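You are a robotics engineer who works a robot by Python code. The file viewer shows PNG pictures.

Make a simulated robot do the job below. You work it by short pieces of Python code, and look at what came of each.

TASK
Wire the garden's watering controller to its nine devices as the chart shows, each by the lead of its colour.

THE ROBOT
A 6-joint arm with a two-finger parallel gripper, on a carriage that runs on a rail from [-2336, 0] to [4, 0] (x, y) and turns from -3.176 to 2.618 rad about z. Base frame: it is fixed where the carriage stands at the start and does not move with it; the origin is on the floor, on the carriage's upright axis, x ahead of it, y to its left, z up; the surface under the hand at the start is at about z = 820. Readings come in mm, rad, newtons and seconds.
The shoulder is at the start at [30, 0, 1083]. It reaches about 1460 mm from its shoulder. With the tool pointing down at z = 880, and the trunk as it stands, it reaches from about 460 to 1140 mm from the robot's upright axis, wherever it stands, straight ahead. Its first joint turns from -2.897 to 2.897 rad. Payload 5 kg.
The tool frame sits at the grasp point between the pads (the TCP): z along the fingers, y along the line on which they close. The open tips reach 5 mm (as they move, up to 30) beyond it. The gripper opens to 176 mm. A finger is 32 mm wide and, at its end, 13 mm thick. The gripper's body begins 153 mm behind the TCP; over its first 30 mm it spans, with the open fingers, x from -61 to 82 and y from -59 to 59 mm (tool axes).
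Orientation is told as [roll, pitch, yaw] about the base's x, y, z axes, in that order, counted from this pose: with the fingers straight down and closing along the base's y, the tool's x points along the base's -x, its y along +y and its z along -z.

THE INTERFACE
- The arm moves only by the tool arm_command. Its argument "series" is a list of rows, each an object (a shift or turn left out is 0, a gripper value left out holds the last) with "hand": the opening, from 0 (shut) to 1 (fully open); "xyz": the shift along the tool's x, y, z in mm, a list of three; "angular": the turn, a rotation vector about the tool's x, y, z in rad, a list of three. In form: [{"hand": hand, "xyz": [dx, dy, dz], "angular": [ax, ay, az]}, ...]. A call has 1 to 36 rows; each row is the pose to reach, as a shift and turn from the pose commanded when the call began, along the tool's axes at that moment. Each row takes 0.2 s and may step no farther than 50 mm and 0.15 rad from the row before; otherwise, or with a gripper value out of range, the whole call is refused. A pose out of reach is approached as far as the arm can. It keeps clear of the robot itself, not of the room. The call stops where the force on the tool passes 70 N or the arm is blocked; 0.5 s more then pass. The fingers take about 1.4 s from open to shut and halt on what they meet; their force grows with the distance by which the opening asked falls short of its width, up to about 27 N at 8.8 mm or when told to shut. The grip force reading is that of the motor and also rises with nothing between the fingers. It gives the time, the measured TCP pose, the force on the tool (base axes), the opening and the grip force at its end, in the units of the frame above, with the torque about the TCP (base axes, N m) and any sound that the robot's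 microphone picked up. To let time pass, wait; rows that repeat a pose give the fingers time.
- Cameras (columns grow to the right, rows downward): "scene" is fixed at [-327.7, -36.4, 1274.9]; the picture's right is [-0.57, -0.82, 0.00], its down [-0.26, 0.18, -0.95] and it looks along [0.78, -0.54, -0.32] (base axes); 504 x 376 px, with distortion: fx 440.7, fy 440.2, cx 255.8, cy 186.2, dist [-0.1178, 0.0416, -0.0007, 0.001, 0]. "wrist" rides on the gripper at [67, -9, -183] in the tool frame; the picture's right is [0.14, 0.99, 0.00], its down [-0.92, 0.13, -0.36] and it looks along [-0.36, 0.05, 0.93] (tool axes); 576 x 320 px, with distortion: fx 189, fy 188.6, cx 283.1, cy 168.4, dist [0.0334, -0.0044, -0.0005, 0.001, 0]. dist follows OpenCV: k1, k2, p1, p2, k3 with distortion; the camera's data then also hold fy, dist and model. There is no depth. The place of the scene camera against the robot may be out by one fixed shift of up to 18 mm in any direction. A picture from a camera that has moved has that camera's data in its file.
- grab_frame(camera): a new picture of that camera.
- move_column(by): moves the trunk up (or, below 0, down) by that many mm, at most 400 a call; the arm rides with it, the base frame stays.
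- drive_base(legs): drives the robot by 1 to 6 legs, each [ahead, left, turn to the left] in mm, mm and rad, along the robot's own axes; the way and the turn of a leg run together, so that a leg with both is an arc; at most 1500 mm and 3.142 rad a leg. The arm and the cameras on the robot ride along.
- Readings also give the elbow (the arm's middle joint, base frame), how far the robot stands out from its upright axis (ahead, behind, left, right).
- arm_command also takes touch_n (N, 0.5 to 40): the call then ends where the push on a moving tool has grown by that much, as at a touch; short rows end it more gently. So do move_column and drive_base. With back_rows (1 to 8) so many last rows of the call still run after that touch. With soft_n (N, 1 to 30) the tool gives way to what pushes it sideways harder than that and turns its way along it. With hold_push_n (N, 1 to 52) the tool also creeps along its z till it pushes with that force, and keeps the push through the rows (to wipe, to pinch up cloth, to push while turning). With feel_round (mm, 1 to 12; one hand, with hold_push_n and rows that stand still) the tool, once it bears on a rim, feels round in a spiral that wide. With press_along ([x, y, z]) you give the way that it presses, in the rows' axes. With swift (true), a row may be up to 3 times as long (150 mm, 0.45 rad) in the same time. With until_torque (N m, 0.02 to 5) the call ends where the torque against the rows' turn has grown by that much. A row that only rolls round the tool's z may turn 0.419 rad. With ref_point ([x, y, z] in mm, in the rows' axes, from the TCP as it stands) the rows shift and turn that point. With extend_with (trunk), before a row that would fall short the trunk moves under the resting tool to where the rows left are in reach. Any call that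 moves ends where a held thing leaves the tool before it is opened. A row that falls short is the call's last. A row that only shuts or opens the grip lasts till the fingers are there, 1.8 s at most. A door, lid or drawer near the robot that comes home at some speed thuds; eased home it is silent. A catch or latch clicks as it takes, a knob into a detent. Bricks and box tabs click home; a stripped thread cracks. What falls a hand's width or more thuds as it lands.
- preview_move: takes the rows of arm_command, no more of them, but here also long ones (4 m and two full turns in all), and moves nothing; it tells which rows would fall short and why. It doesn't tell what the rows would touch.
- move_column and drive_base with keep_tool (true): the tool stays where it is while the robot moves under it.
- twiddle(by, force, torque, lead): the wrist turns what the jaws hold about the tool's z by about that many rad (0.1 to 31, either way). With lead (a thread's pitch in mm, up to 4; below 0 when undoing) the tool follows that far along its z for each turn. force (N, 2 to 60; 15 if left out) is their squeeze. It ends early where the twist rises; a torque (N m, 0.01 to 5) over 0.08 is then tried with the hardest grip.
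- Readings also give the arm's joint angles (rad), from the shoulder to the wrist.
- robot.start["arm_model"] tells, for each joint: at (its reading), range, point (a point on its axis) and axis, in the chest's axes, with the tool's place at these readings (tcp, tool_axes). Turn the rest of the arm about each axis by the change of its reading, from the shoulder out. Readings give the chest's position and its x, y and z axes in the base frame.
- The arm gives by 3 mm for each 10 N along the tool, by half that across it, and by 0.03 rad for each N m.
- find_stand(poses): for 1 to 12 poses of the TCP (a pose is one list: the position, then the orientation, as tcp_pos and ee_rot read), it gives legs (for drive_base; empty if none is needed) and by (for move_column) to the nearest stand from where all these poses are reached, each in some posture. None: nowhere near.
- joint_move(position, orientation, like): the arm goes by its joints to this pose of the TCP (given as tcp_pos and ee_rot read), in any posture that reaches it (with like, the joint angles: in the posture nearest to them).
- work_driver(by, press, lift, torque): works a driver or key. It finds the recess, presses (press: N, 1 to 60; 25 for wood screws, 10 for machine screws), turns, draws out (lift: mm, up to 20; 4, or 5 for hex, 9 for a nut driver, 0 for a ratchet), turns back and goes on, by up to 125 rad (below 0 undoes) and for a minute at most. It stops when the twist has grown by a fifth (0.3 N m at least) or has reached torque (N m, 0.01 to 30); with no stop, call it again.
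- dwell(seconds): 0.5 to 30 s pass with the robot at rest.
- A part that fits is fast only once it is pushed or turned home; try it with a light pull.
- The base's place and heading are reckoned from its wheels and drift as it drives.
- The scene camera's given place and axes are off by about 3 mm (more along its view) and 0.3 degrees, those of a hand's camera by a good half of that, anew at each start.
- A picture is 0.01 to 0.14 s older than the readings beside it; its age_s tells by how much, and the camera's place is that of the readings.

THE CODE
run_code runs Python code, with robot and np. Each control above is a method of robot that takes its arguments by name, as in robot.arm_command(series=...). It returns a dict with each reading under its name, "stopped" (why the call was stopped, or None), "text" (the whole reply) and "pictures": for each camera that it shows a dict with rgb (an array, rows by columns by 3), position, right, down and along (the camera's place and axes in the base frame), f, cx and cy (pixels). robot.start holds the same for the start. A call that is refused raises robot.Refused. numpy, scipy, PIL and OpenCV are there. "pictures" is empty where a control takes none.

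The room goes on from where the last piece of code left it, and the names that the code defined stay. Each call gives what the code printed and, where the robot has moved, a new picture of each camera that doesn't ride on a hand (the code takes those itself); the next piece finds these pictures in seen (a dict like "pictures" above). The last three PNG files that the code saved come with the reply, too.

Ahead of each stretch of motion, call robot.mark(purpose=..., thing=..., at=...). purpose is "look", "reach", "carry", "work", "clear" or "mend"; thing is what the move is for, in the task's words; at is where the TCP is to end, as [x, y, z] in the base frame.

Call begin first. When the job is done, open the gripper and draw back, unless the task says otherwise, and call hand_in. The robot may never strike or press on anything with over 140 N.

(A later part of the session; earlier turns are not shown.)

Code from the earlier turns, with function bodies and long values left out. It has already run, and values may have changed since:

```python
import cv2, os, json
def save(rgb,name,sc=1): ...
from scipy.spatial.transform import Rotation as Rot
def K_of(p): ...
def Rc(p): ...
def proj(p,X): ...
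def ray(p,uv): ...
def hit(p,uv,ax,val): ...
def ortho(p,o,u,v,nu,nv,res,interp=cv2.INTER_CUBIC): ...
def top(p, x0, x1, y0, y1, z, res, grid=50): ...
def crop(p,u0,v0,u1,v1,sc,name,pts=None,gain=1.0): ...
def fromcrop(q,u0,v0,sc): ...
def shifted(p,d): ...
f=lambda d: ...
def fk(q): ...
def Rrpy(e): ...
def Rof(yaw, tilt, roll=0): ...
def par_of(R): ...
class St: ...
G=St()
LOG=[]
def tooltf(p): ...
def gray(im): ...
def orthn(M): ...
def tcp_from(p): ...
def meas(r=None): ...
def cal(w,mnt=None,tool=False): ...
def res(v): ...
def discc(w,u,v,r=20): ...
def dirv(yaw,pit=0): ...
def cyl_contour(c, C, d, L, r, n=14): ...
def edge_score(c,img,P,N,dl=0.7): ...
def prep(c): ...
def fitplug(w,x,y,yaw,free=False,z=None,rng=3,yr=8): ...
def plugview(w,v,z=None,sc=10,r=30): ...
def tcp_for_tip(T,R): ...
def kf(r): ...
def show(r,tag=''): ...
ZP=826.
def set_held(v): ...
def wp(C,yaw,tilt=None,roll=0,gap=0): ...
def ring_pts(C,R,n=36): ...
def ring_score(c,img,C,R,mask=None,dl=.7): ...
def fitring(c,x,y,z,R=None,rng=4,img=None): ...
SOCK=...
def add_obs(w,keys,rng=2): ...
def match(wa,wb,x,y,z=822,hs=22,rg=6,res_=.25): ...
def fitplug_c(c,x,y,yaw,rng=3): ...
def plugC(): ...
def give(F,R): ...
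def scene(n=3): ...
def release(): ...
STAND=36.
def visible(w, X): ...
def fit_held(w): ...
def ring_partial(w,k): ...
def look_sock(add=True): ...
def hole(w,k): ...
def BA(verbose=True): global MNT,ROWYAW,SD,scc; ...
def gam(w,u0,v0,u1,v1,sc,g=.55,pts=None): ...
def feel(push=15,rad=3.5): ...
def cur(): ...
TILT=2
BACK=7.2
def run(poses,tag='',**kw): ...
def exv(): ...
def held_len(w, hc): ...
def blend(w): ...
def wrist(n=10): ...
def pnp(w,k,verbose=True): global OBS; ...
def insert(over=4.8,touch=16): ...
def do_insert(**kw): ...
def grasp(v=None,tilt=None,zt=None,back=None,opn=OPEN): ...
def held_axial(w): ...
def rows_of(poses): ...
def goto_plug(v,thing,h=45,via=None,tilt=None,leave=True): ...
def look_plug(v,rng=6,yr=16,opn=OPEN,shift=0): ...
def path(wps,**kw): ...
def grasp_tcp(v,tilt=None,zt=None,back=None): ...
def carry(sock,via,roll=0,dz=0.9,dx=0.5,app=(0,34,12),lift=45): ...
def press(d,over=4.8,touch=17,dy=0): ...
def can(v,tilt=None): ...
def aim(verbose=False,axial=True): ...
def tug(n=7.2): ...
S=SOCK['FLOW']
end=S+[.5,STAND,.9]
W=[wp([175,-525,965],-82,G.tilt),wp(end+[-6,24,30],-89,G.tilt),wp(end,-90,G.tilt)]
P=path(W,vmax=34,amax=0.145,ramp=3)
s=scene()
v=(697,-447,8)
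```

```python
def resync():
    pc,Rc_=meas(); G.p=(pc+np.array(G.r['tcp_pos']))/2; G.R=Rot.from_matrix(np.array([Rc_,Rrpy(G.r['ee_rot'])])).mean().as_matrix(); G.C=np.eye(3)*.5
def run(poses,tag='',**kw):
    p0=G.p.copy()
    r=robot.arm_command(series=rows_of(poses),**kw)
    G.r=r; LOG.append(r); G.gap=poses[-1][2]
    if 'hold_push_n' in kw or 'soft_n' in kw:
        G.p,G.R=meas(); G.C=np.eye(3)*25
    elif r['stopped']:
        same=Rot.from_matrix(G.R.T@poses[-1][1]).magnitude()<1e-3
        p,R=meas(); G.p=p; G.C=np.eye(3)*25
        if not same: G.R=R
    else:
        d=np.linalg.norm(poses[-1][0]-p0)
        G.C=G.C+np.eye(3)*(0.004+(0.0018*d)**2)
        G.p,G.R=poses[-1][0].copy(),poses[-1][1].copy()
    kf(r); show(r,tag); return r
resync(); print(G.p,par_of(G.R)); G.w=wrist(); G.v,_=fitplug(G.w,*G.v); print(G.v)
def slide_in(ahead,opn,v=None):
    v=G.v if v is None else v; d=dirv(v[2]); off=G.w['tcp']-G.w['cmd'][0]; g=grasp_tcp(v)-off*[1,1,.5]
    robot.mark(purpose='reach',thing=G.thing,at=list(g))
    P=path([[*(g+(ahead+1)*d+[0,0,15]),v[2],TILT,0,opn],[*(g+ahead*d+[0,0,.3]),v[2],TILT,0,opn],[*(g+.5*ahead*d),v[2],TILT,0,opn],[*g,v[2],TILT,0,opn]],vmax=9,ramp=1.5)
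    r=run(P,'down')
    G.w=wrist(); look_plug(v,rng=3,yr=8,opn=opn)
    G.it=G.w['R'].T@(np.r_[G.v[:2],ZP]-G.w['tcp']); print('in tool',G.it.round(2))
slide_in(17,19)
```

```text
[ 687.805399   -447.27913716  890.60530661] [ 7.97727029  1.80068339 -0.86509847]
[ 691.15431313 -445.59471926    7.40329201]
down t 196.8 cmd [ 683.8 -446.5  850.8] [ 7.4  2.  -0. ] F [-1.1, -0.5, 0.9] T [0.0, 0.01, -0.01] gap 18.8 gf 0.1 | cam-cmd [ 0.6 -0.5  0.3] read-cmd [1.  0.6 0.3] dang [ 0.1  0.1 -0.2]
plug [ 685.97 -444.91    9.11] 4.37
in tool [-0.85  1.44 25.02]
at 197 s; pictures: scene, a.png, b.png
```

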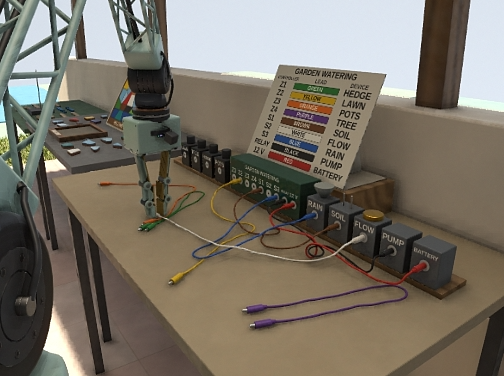

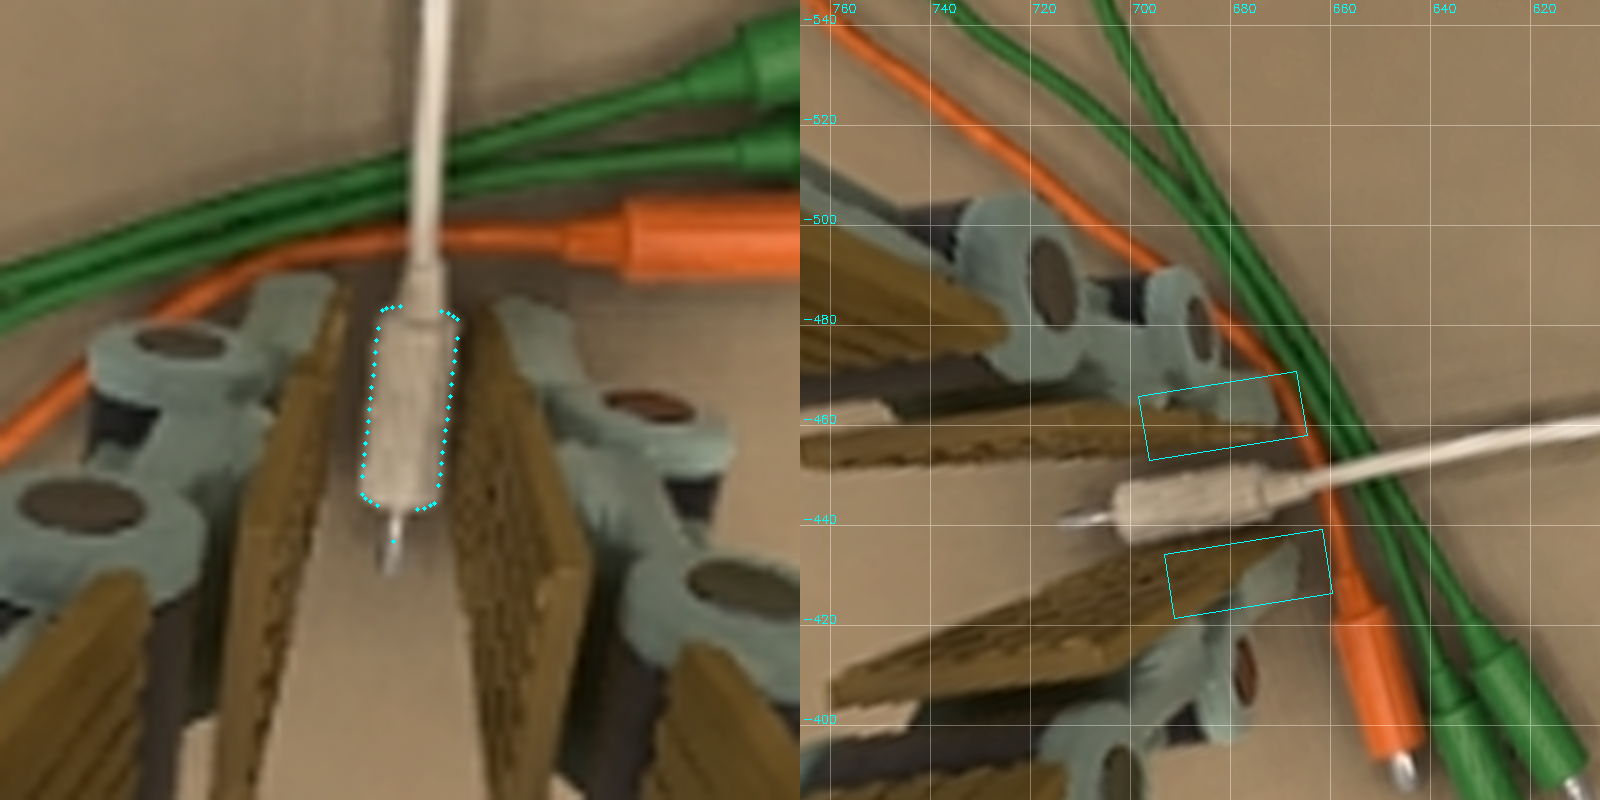

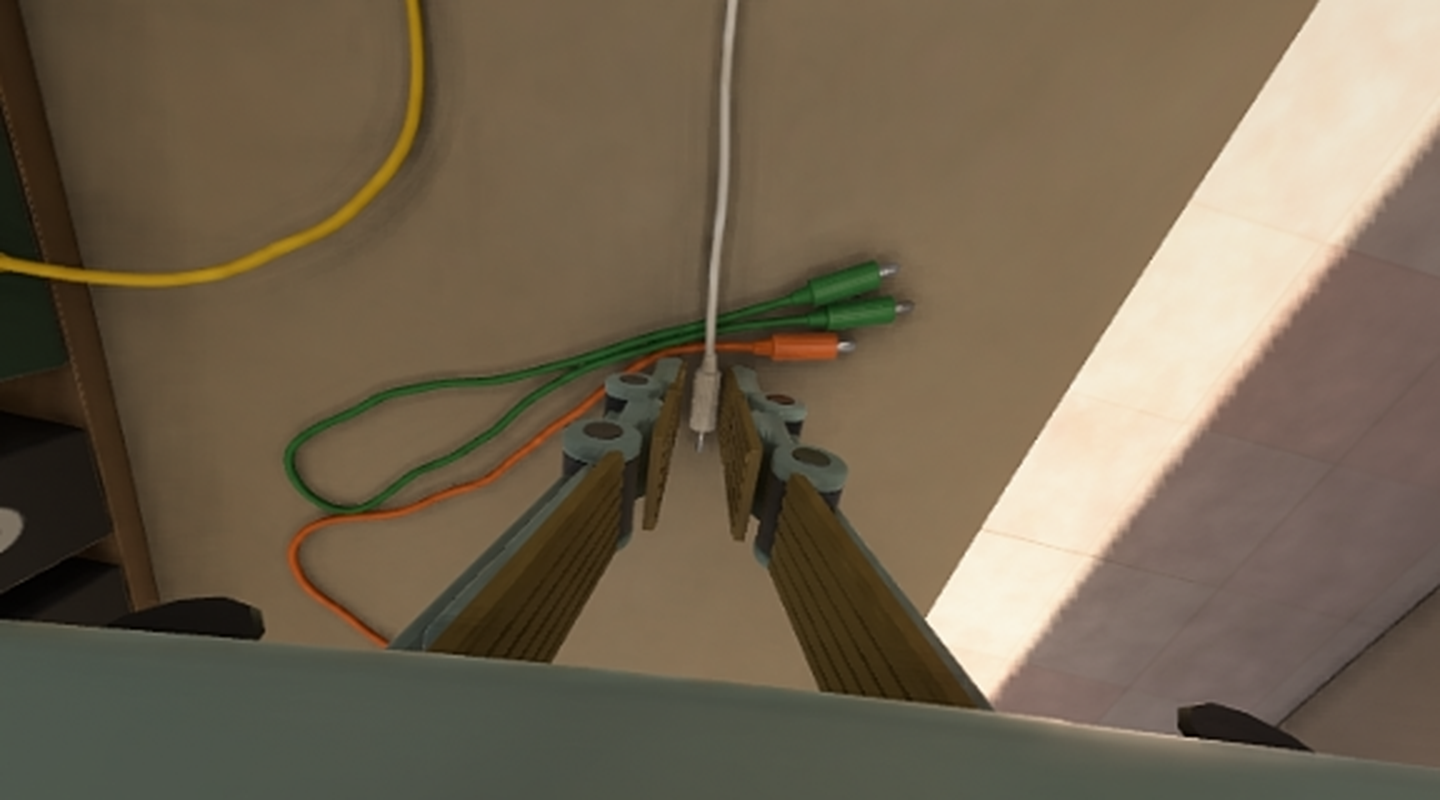

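```python
v=G.v.copy(); v2=np.array([v[0]+.3,v[1],20.]); off=G.w['tcp']-G.w['cmd'][0]
g=grasp_tcp(v2,back=6.6)-off*[1,1,0]; g[2]=G.p[2]
robot.mark(purpose='reach',thing=G.thing,at=list(g))
P=path([[*g,20,TILT,0,15.5]],vmax=3,amax=.08,ramp=1); print(len(P))
run(P,'turn')
G.w=wrist(); look_plug(v2,rng=4.5,yr=8,opn=15.5)
G.it=G.w['R'].T@(np.r_[G.v[:2],ZP]-G.w['tcp']); print('in tool',G.it.round(2))
```

```text
4
turn t 198.0 cmd [ 679.1 -447.5  851.3] [20.1  2.   0. ] F [-0.1, -0.2, 0.2] T [-0.07, -0.03, -0.01] gap 15.6 gf 0.0 | cam-cmd [ 0.4 -0.3  0.9] read-cmd [1.6 0.3 0.9] dang [ 0.3 -0.   0.1]
plug [ 685.37 -445.96   12.48] 4.76
in tool [-4.85 -0.55 26.03]
at 198 s; pictures: scene, a.png, b.png
```

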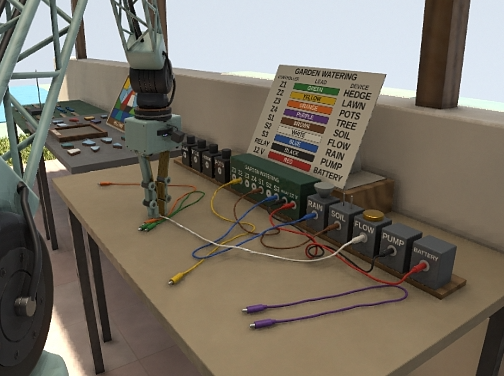

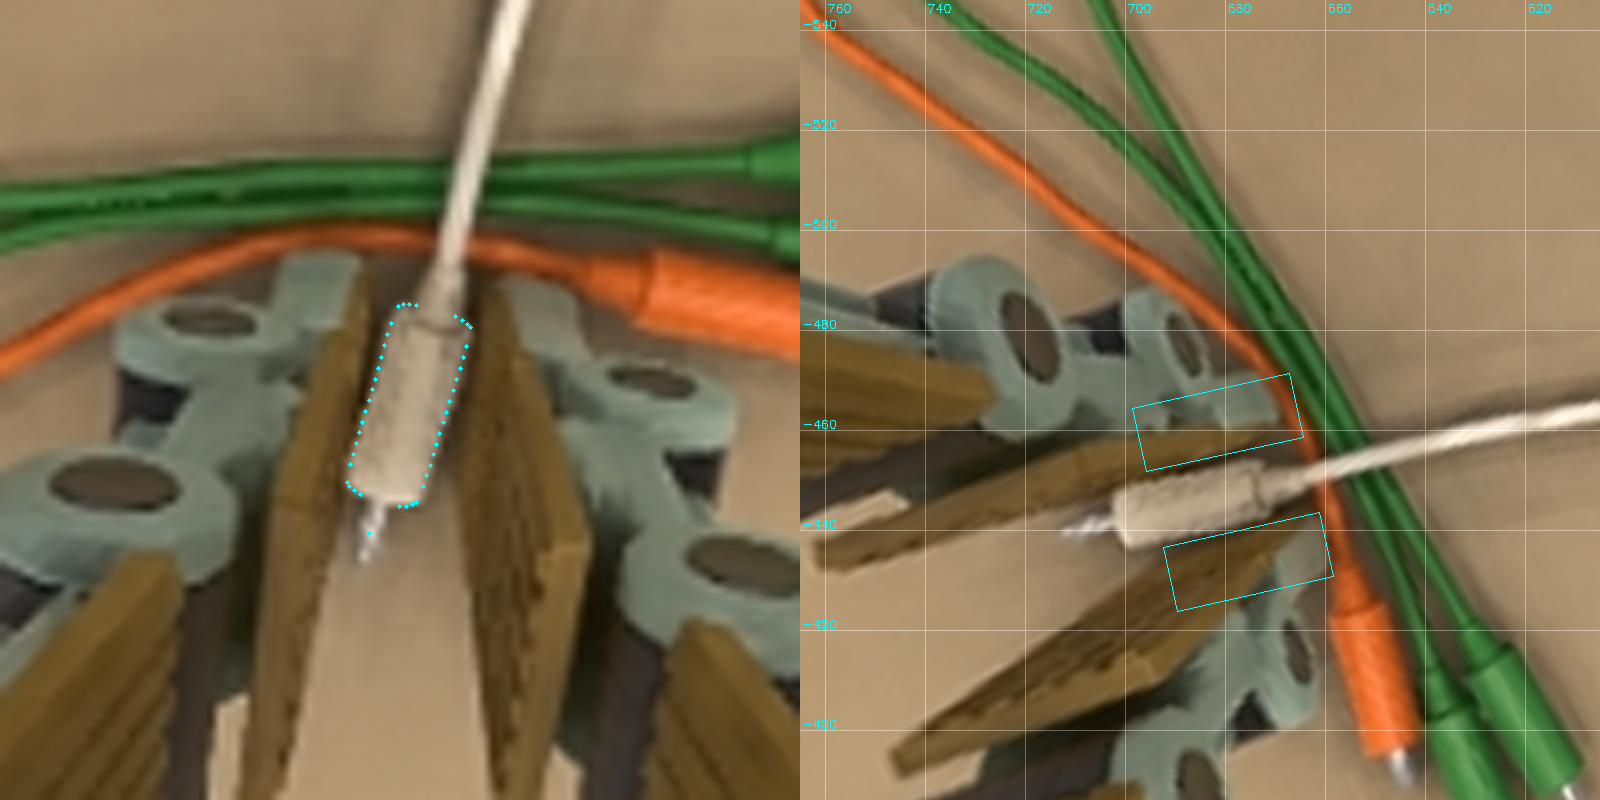

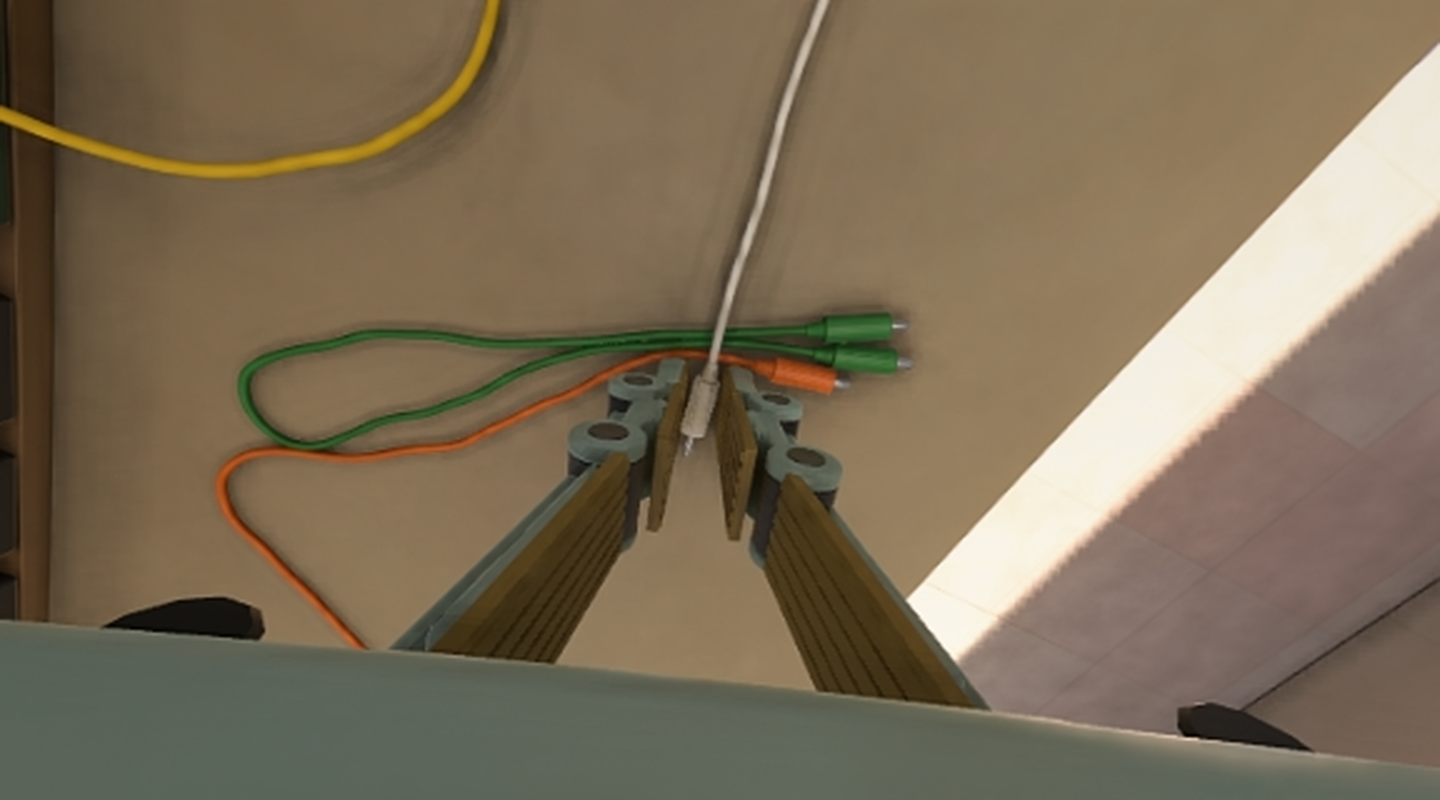

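```python
p=G.p-1.5*dirv(20)+[0,0,-1.0]
run([(p,G.R.copy(),15.5),(p,G.R.copy(),0)],'shut')
w=wrist(); G.wg=w; G.tilt=TILT; G.hd=exv(); G.hc=np.array([-5.8,0,24.7]); held_axial(w); print(G.hc,w['tcp'])
if 11<G.r['finger_gap']<12.8:
    carry('S2',[(610,-530,935,-45)],app=(0,26,26),lift=50); aim()
    s=scene(); crop(s,80,140,400,300,5,'c.png',gain=1.3)
```

```text
shut t 199.1 cmd [ 677.9 -448.1  850.1] [20.1  2.   0. ] F [1.6, 0.3, 2.3] T [-0.04, -0.03, 0.04] gap 12.0 gf 26.5 | cam-cmd [ 1.3 -0.4 -0.2] read-cmd [1.1 0.1 0.4] dang [ 0.3 -0.1 -0.1]
axial shift -0.7 ends (front,rear) [-0.61 -0.81]
[-5.31029849  0.         24.68289925] [ 678.69317591 -448.21523705  850.14628691]
18
carry t 203.1 cmd [ 550.  -668.7  895.9] [-90.    1.9  -0.1] F [0.3, -0.6, -0.5] T [0.03, -0.01, 0.04] gap 12.0 gf 27.0 | cam-cmd [-1.3  0.3 -0. ] read-cmd [ 1.   0.4 -0.1] dang [ 0.2 -0.3 -0.2]
axial shift 0.0 ends (front,rear) [ 0.05 -0.1 ]
rings ['HEDGE', 'POTS', 'Z1', 'Z3', 'S2'] view shift [-0.2331 -0.3873  0.0938 -0.0004 -0.0001  0.0007] rms 0.51
hole - pin (ray) [ -0.12 -11.83  -2.09] (rings) [ -0.09 -11.37  -0.84] (commanded) [ -0.36 -11.52  -0.84]
shift [-0.04  0.   -0.09] dy -0.15
at 203 s; pictures: scene, a.png, b.png, c.png
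```

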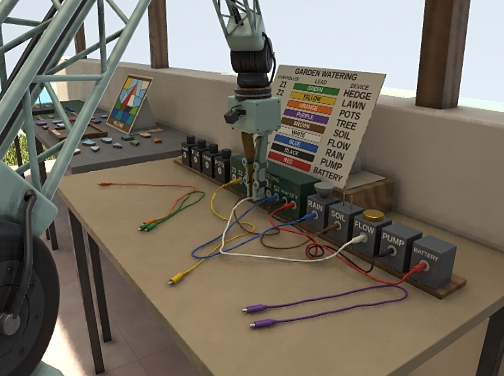

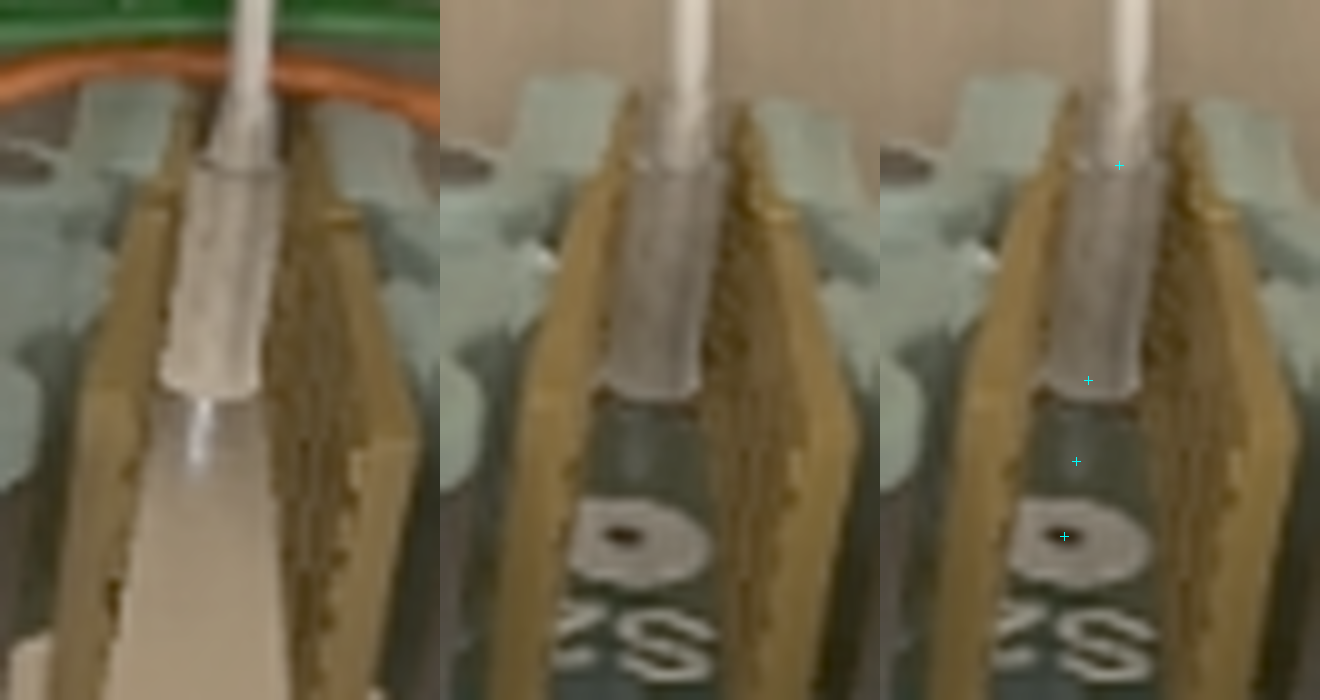

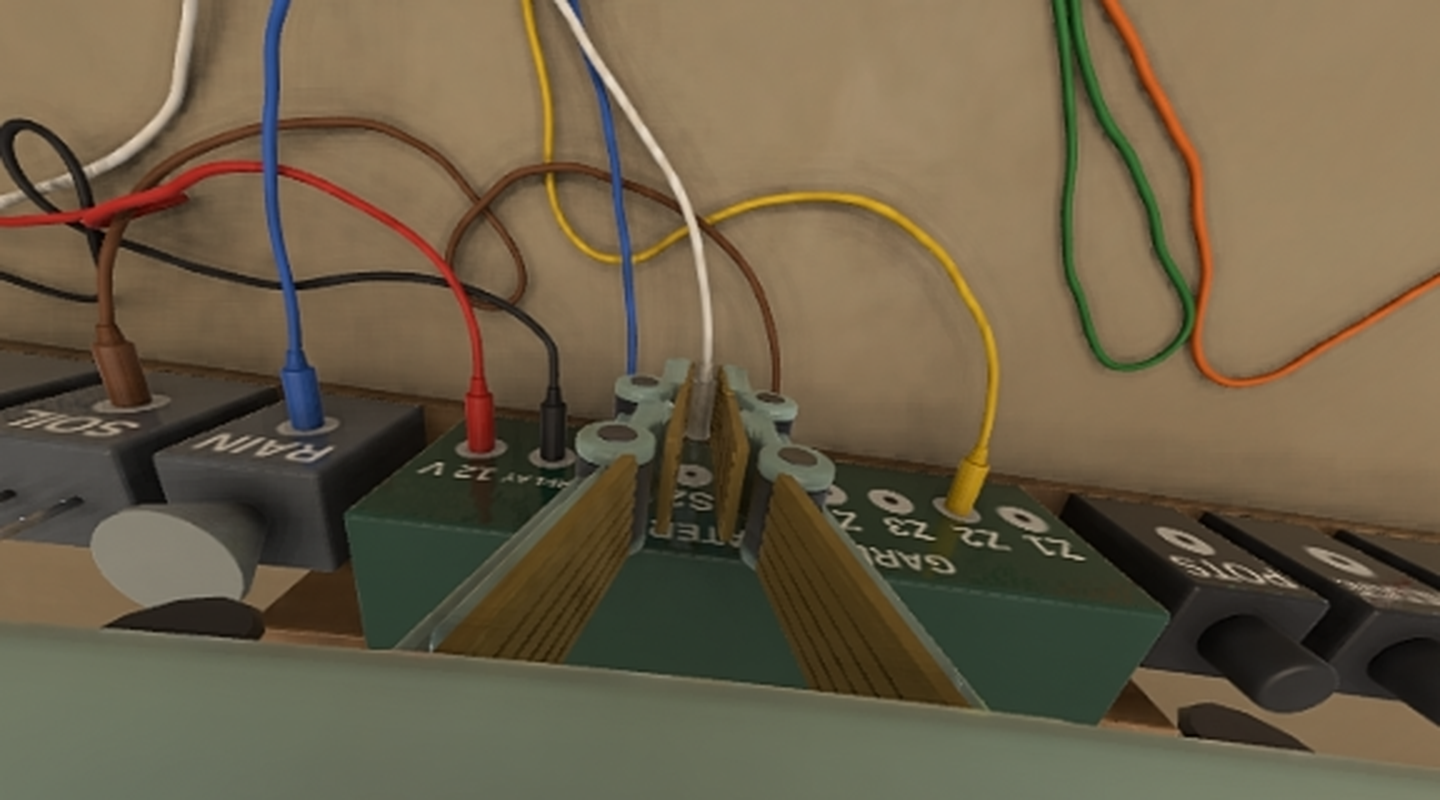

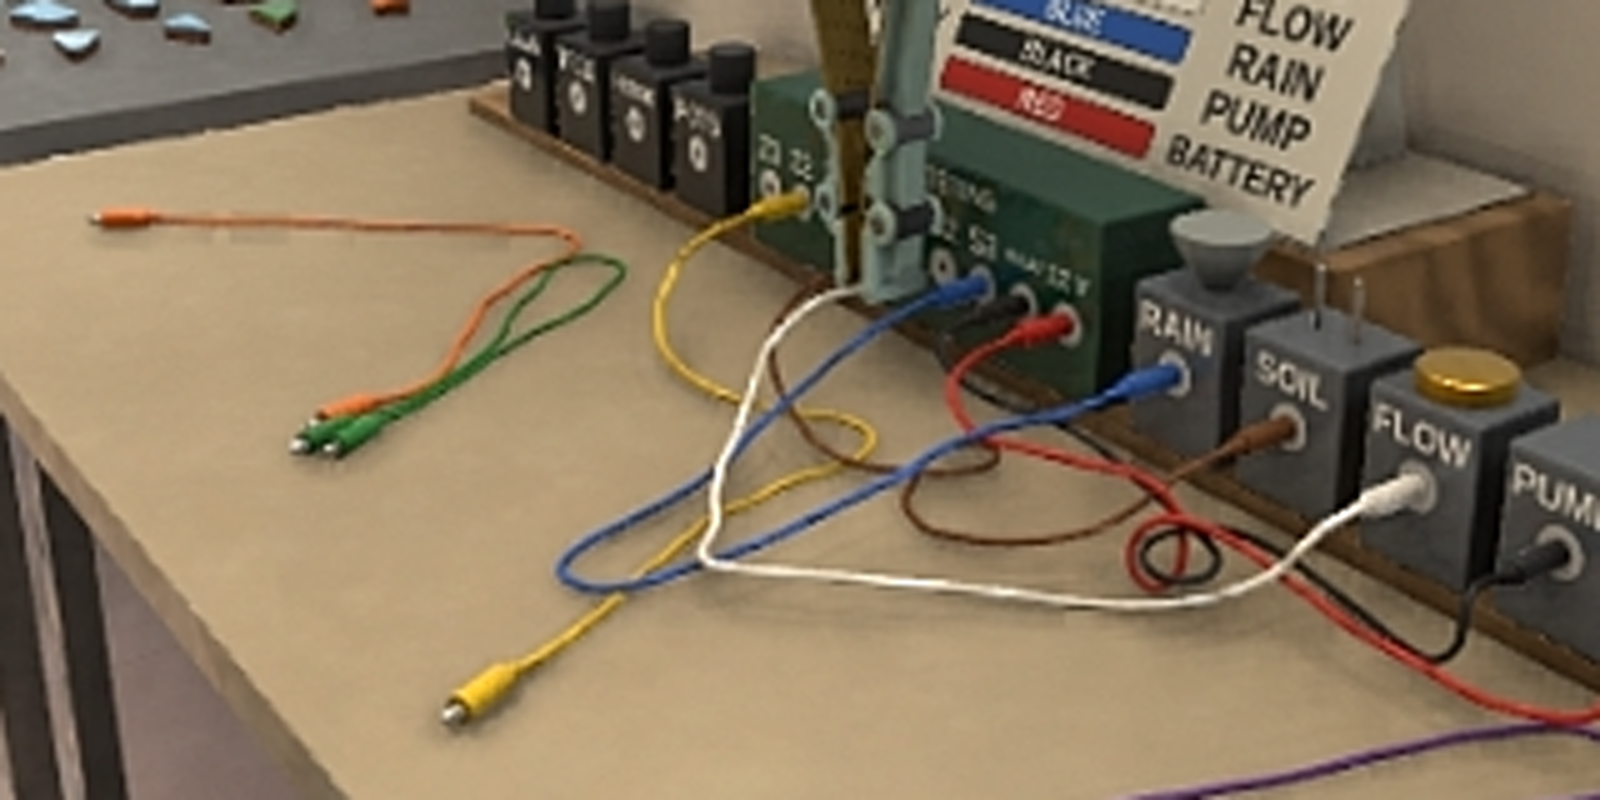

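```python
G.d=np.array([0,0,-0.15])
do_insert(over=4.3)
```

```text
push t 205.4 cmd [ 549.9 -694.8  895.8] [-90.    1.9  -0.1] F [0.0, 16.2, 2.6] T [0.28, 0.0, 0.04] gap 11.5 gf 26.7 | cam-cmd [-1.2  5.8  1.3] read-cmd [-0.7  3.7  1. ] dang [-0.2 -0.6  0.1]
   >> heard: snap
plug - socket [ 0.2 15.6  1.6]
pull t 206.3 cmd [ 549.5 -687.6  896.2] [-90.    1.9  -0.1] F [2.3, -4.9, -1.1] T [-0.02, -0.11, 0.07] gap 11.5 gf 26.8 | cam-cmd [-0.5 -2.5  0.1] read-cmd [-0.5 -3.   0.2] dang [-0.2  0.2  0.4]
   >> mean force: [2.76, -3.95, -1.34]
plug - socket [ 0.4 15.9  0.9]
HOLDS
at 206 s; pictures: scene, a.png, b.png
```

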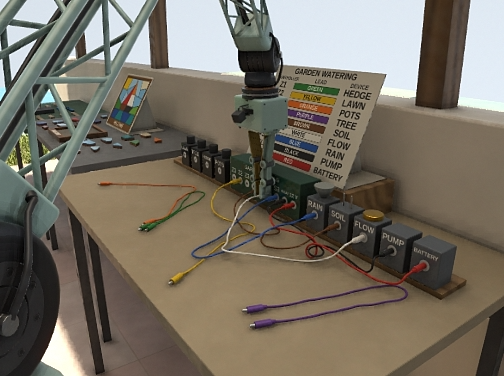

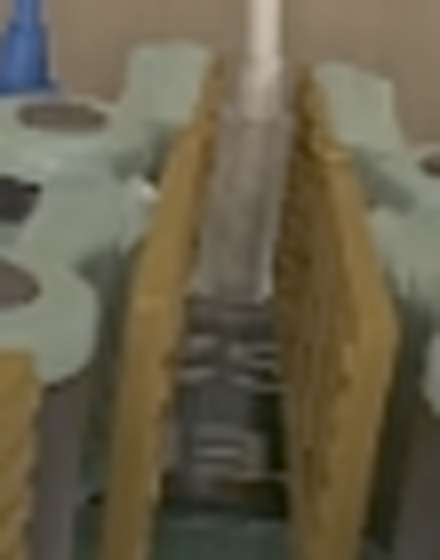

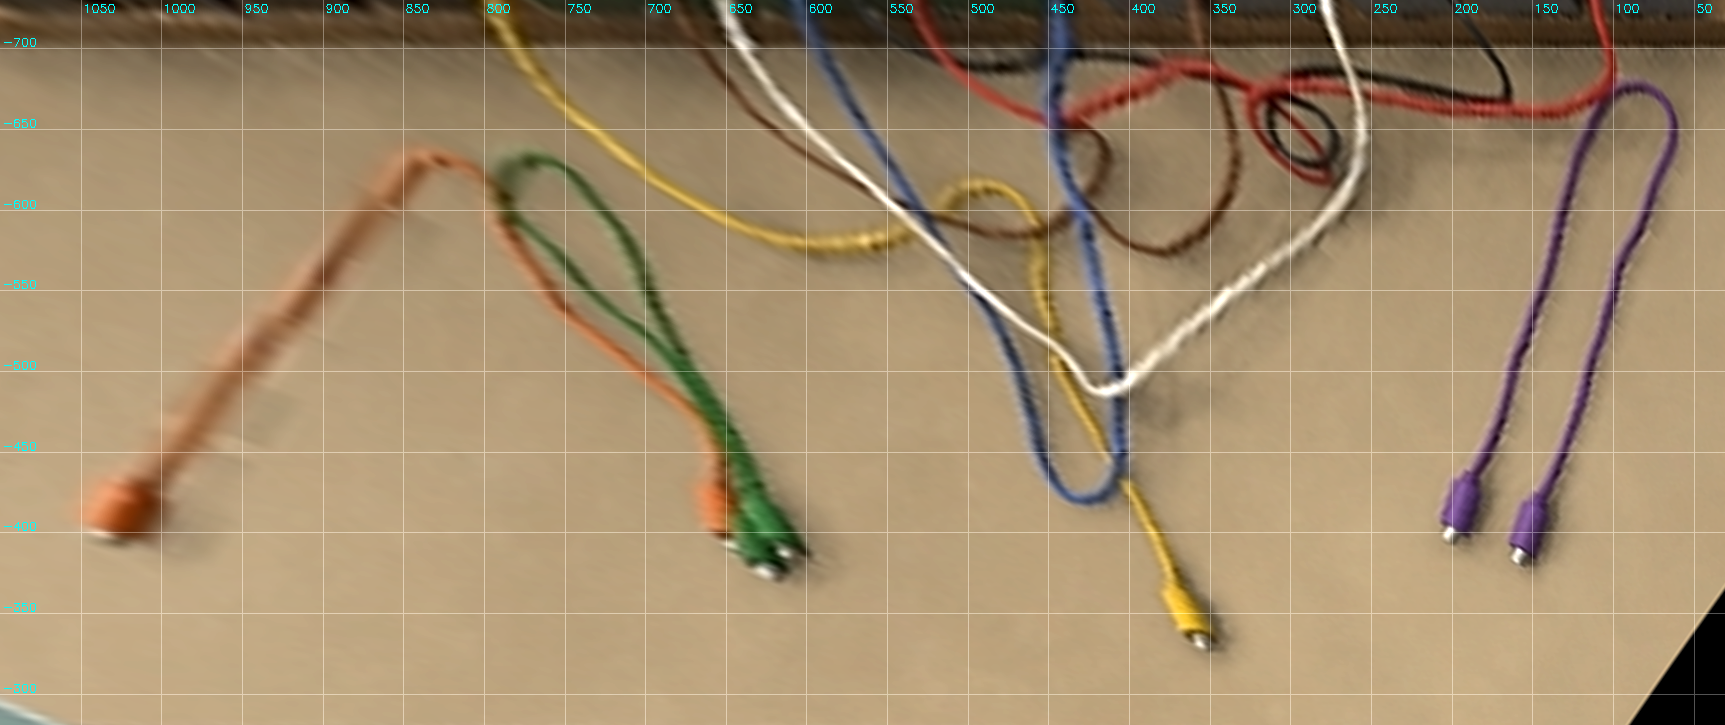

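```python
wb=G.wg; B={}
for k,g in dict(OR=(651,-410,103),G1=(632,-392,110),G2=(619,-402,123)).items():
    B[k],s_=fitplug(wb,*g,rng=3,yr=8); print(k,B[k].round(1),round(s_,2))
def foot(w,v,opn,shifts,name='a.png',z=825):
    x1,y0=round(v[0])+80,round(v[1])-90
    b=np.clip(top(cal(w),x1-162,x1,y0,y0+162,z,0.16,20)*1.3,0,255).astype(np.uint8)[:1000,:1000].copy()
    d=dirv(v[2])[:2]; n=np.array([-d[1],d[0]])
    for sh in shifts:
        for sg in(1,-1):
            q=np.array([np.array(v[:2])+d*(t-BACK+sh)+n*sg*(opn/2+l) for t,l in((16,0),(16,13),(-16,13),(-16,0))])
            cv2.polylines(b,[np.c_[(x1-q[:,0])/.16,(q[:,1]-y0)/.16].astype(np.int32)],True,(0,255,255) if sh==0 else(255,255,255),1)
    save(b,name)
foot(wb,B['G1'],16,[0,42]); foot(wb,B['OR'],16,[0],'b.png')
```

```text
OR [ 648.8 -410.4  105.4] 4.33
G1 [ 630.4 -392.8  111.3] 3.36
G2 [ 620.5 -403.9  120.5] 3.72
at 206 s; pictures: a.png, b.png
```

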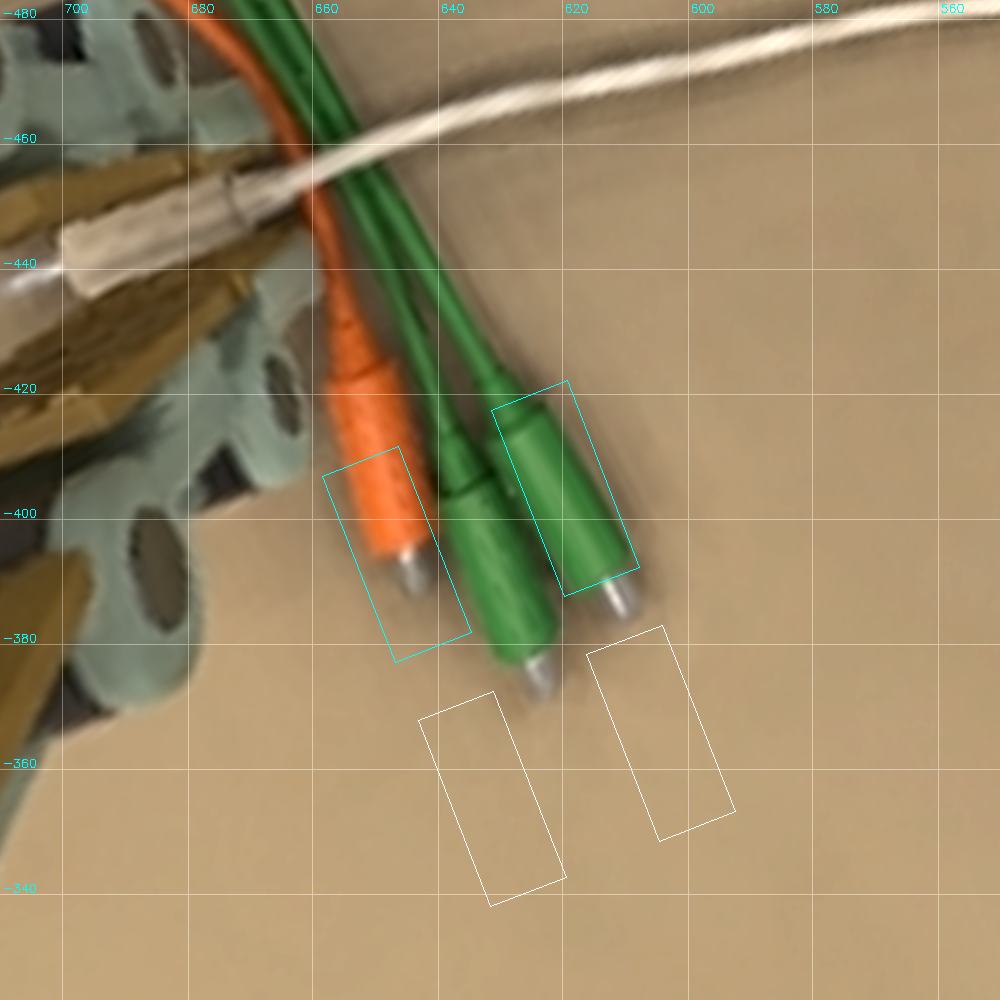

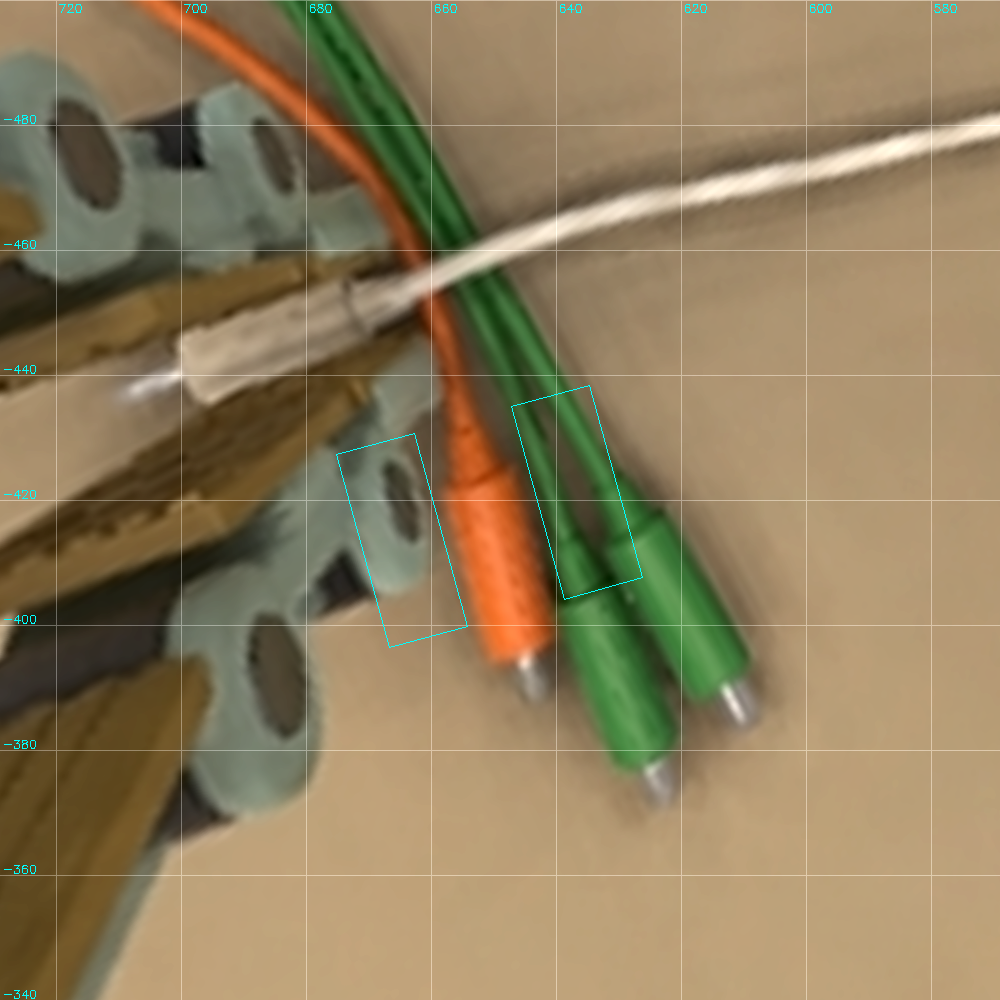

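```python
v=np.array([631.5,-392.3,111.]); d=dirv(v[2])
goto_plug((v[0]+42*d[0],v[1]+42*d[1],v[2]),'green lead, first plug'); look_plug(v,rng=3,yr=8,opn=16,shift=42)
for k in('OR','G2'): B[k],s_=fitplug(G.w,*B[k],rng=3,yr=8); print(k,B[k].round(1),round(s_,2))
```

```text
open t 207.5 cmd [ 549.4 -688.3  896.3] [-90.   2.   0.] F [0.0, 0.1, -0.2] T [0.03, -0.02, 0.0] gap 21.9 gf 0.1 | cam-cmd [-0.3 -1.9  0.2] read-cmd [-0.3 -2.5  0.2] dang [-0.2  0.1  0.3]
   >> mean force: [-0.17, 0.1, 0.17]
over t 213.2 cmd [ 619.9 -360.3  895.6] [111.    1.9   0. ] F [0.1, -0.2, -0.7] T [0.05, 0.01, 0.0] gap 25.9 gf 0.0 | cam-cmd [1.1 0.5 0.6] read-cmd [ 0.1  0.4 -0.3] dang [ 0.  -0.3  0.1]
plug [ 629.93 -391.58  112.37] 3.38
OR [ 648.2 -409.4  107.3] 4.37
G2 [ 619.6 -402.7  120.2] 3.25
at 213 s; pictures: scene, a.png, b.png
```

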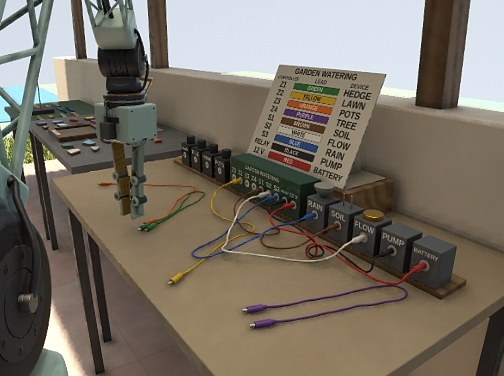

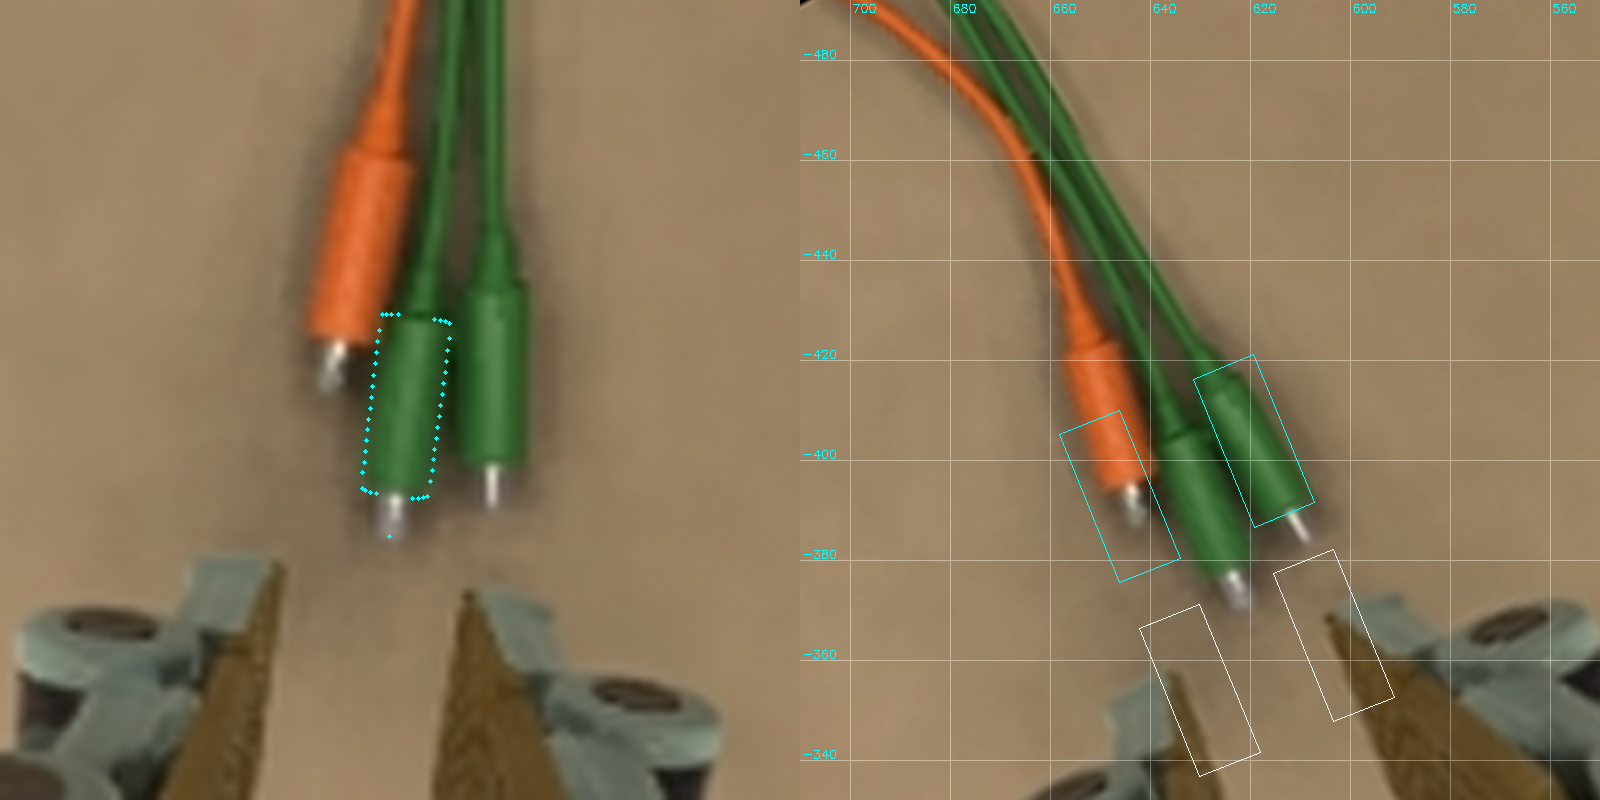

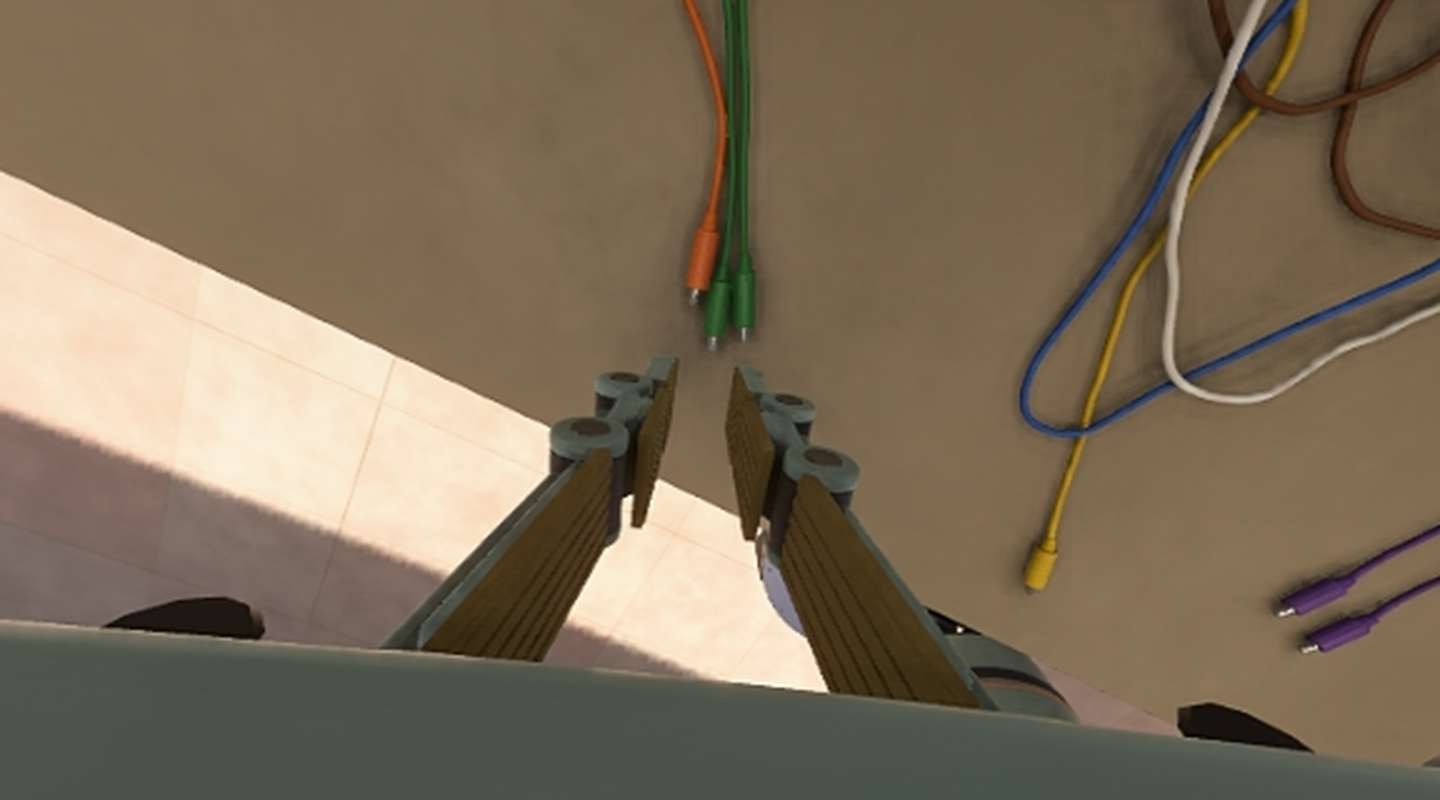

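```python
slide_in(43,17)
```

```text
down t 216.0 cmd [ 632.9 -398.9  849.9] [112.3   2.    0. ] F [-0.1, -0.1, 0.0] T [0.02, -0.04, 0.02] gap 16.9 gf 0.1 | cam-cmd [ 0.4  1.9 -1.3] read-cmd [ 0.5  0.4 -0.4] dang [-0.   0.   0.2]
plug [ 631.13 -395.62  119.64] 2.98
in tool [-2.33  0.93 23.73]
at 216 s; pictures: scene, a.png, b.png
```

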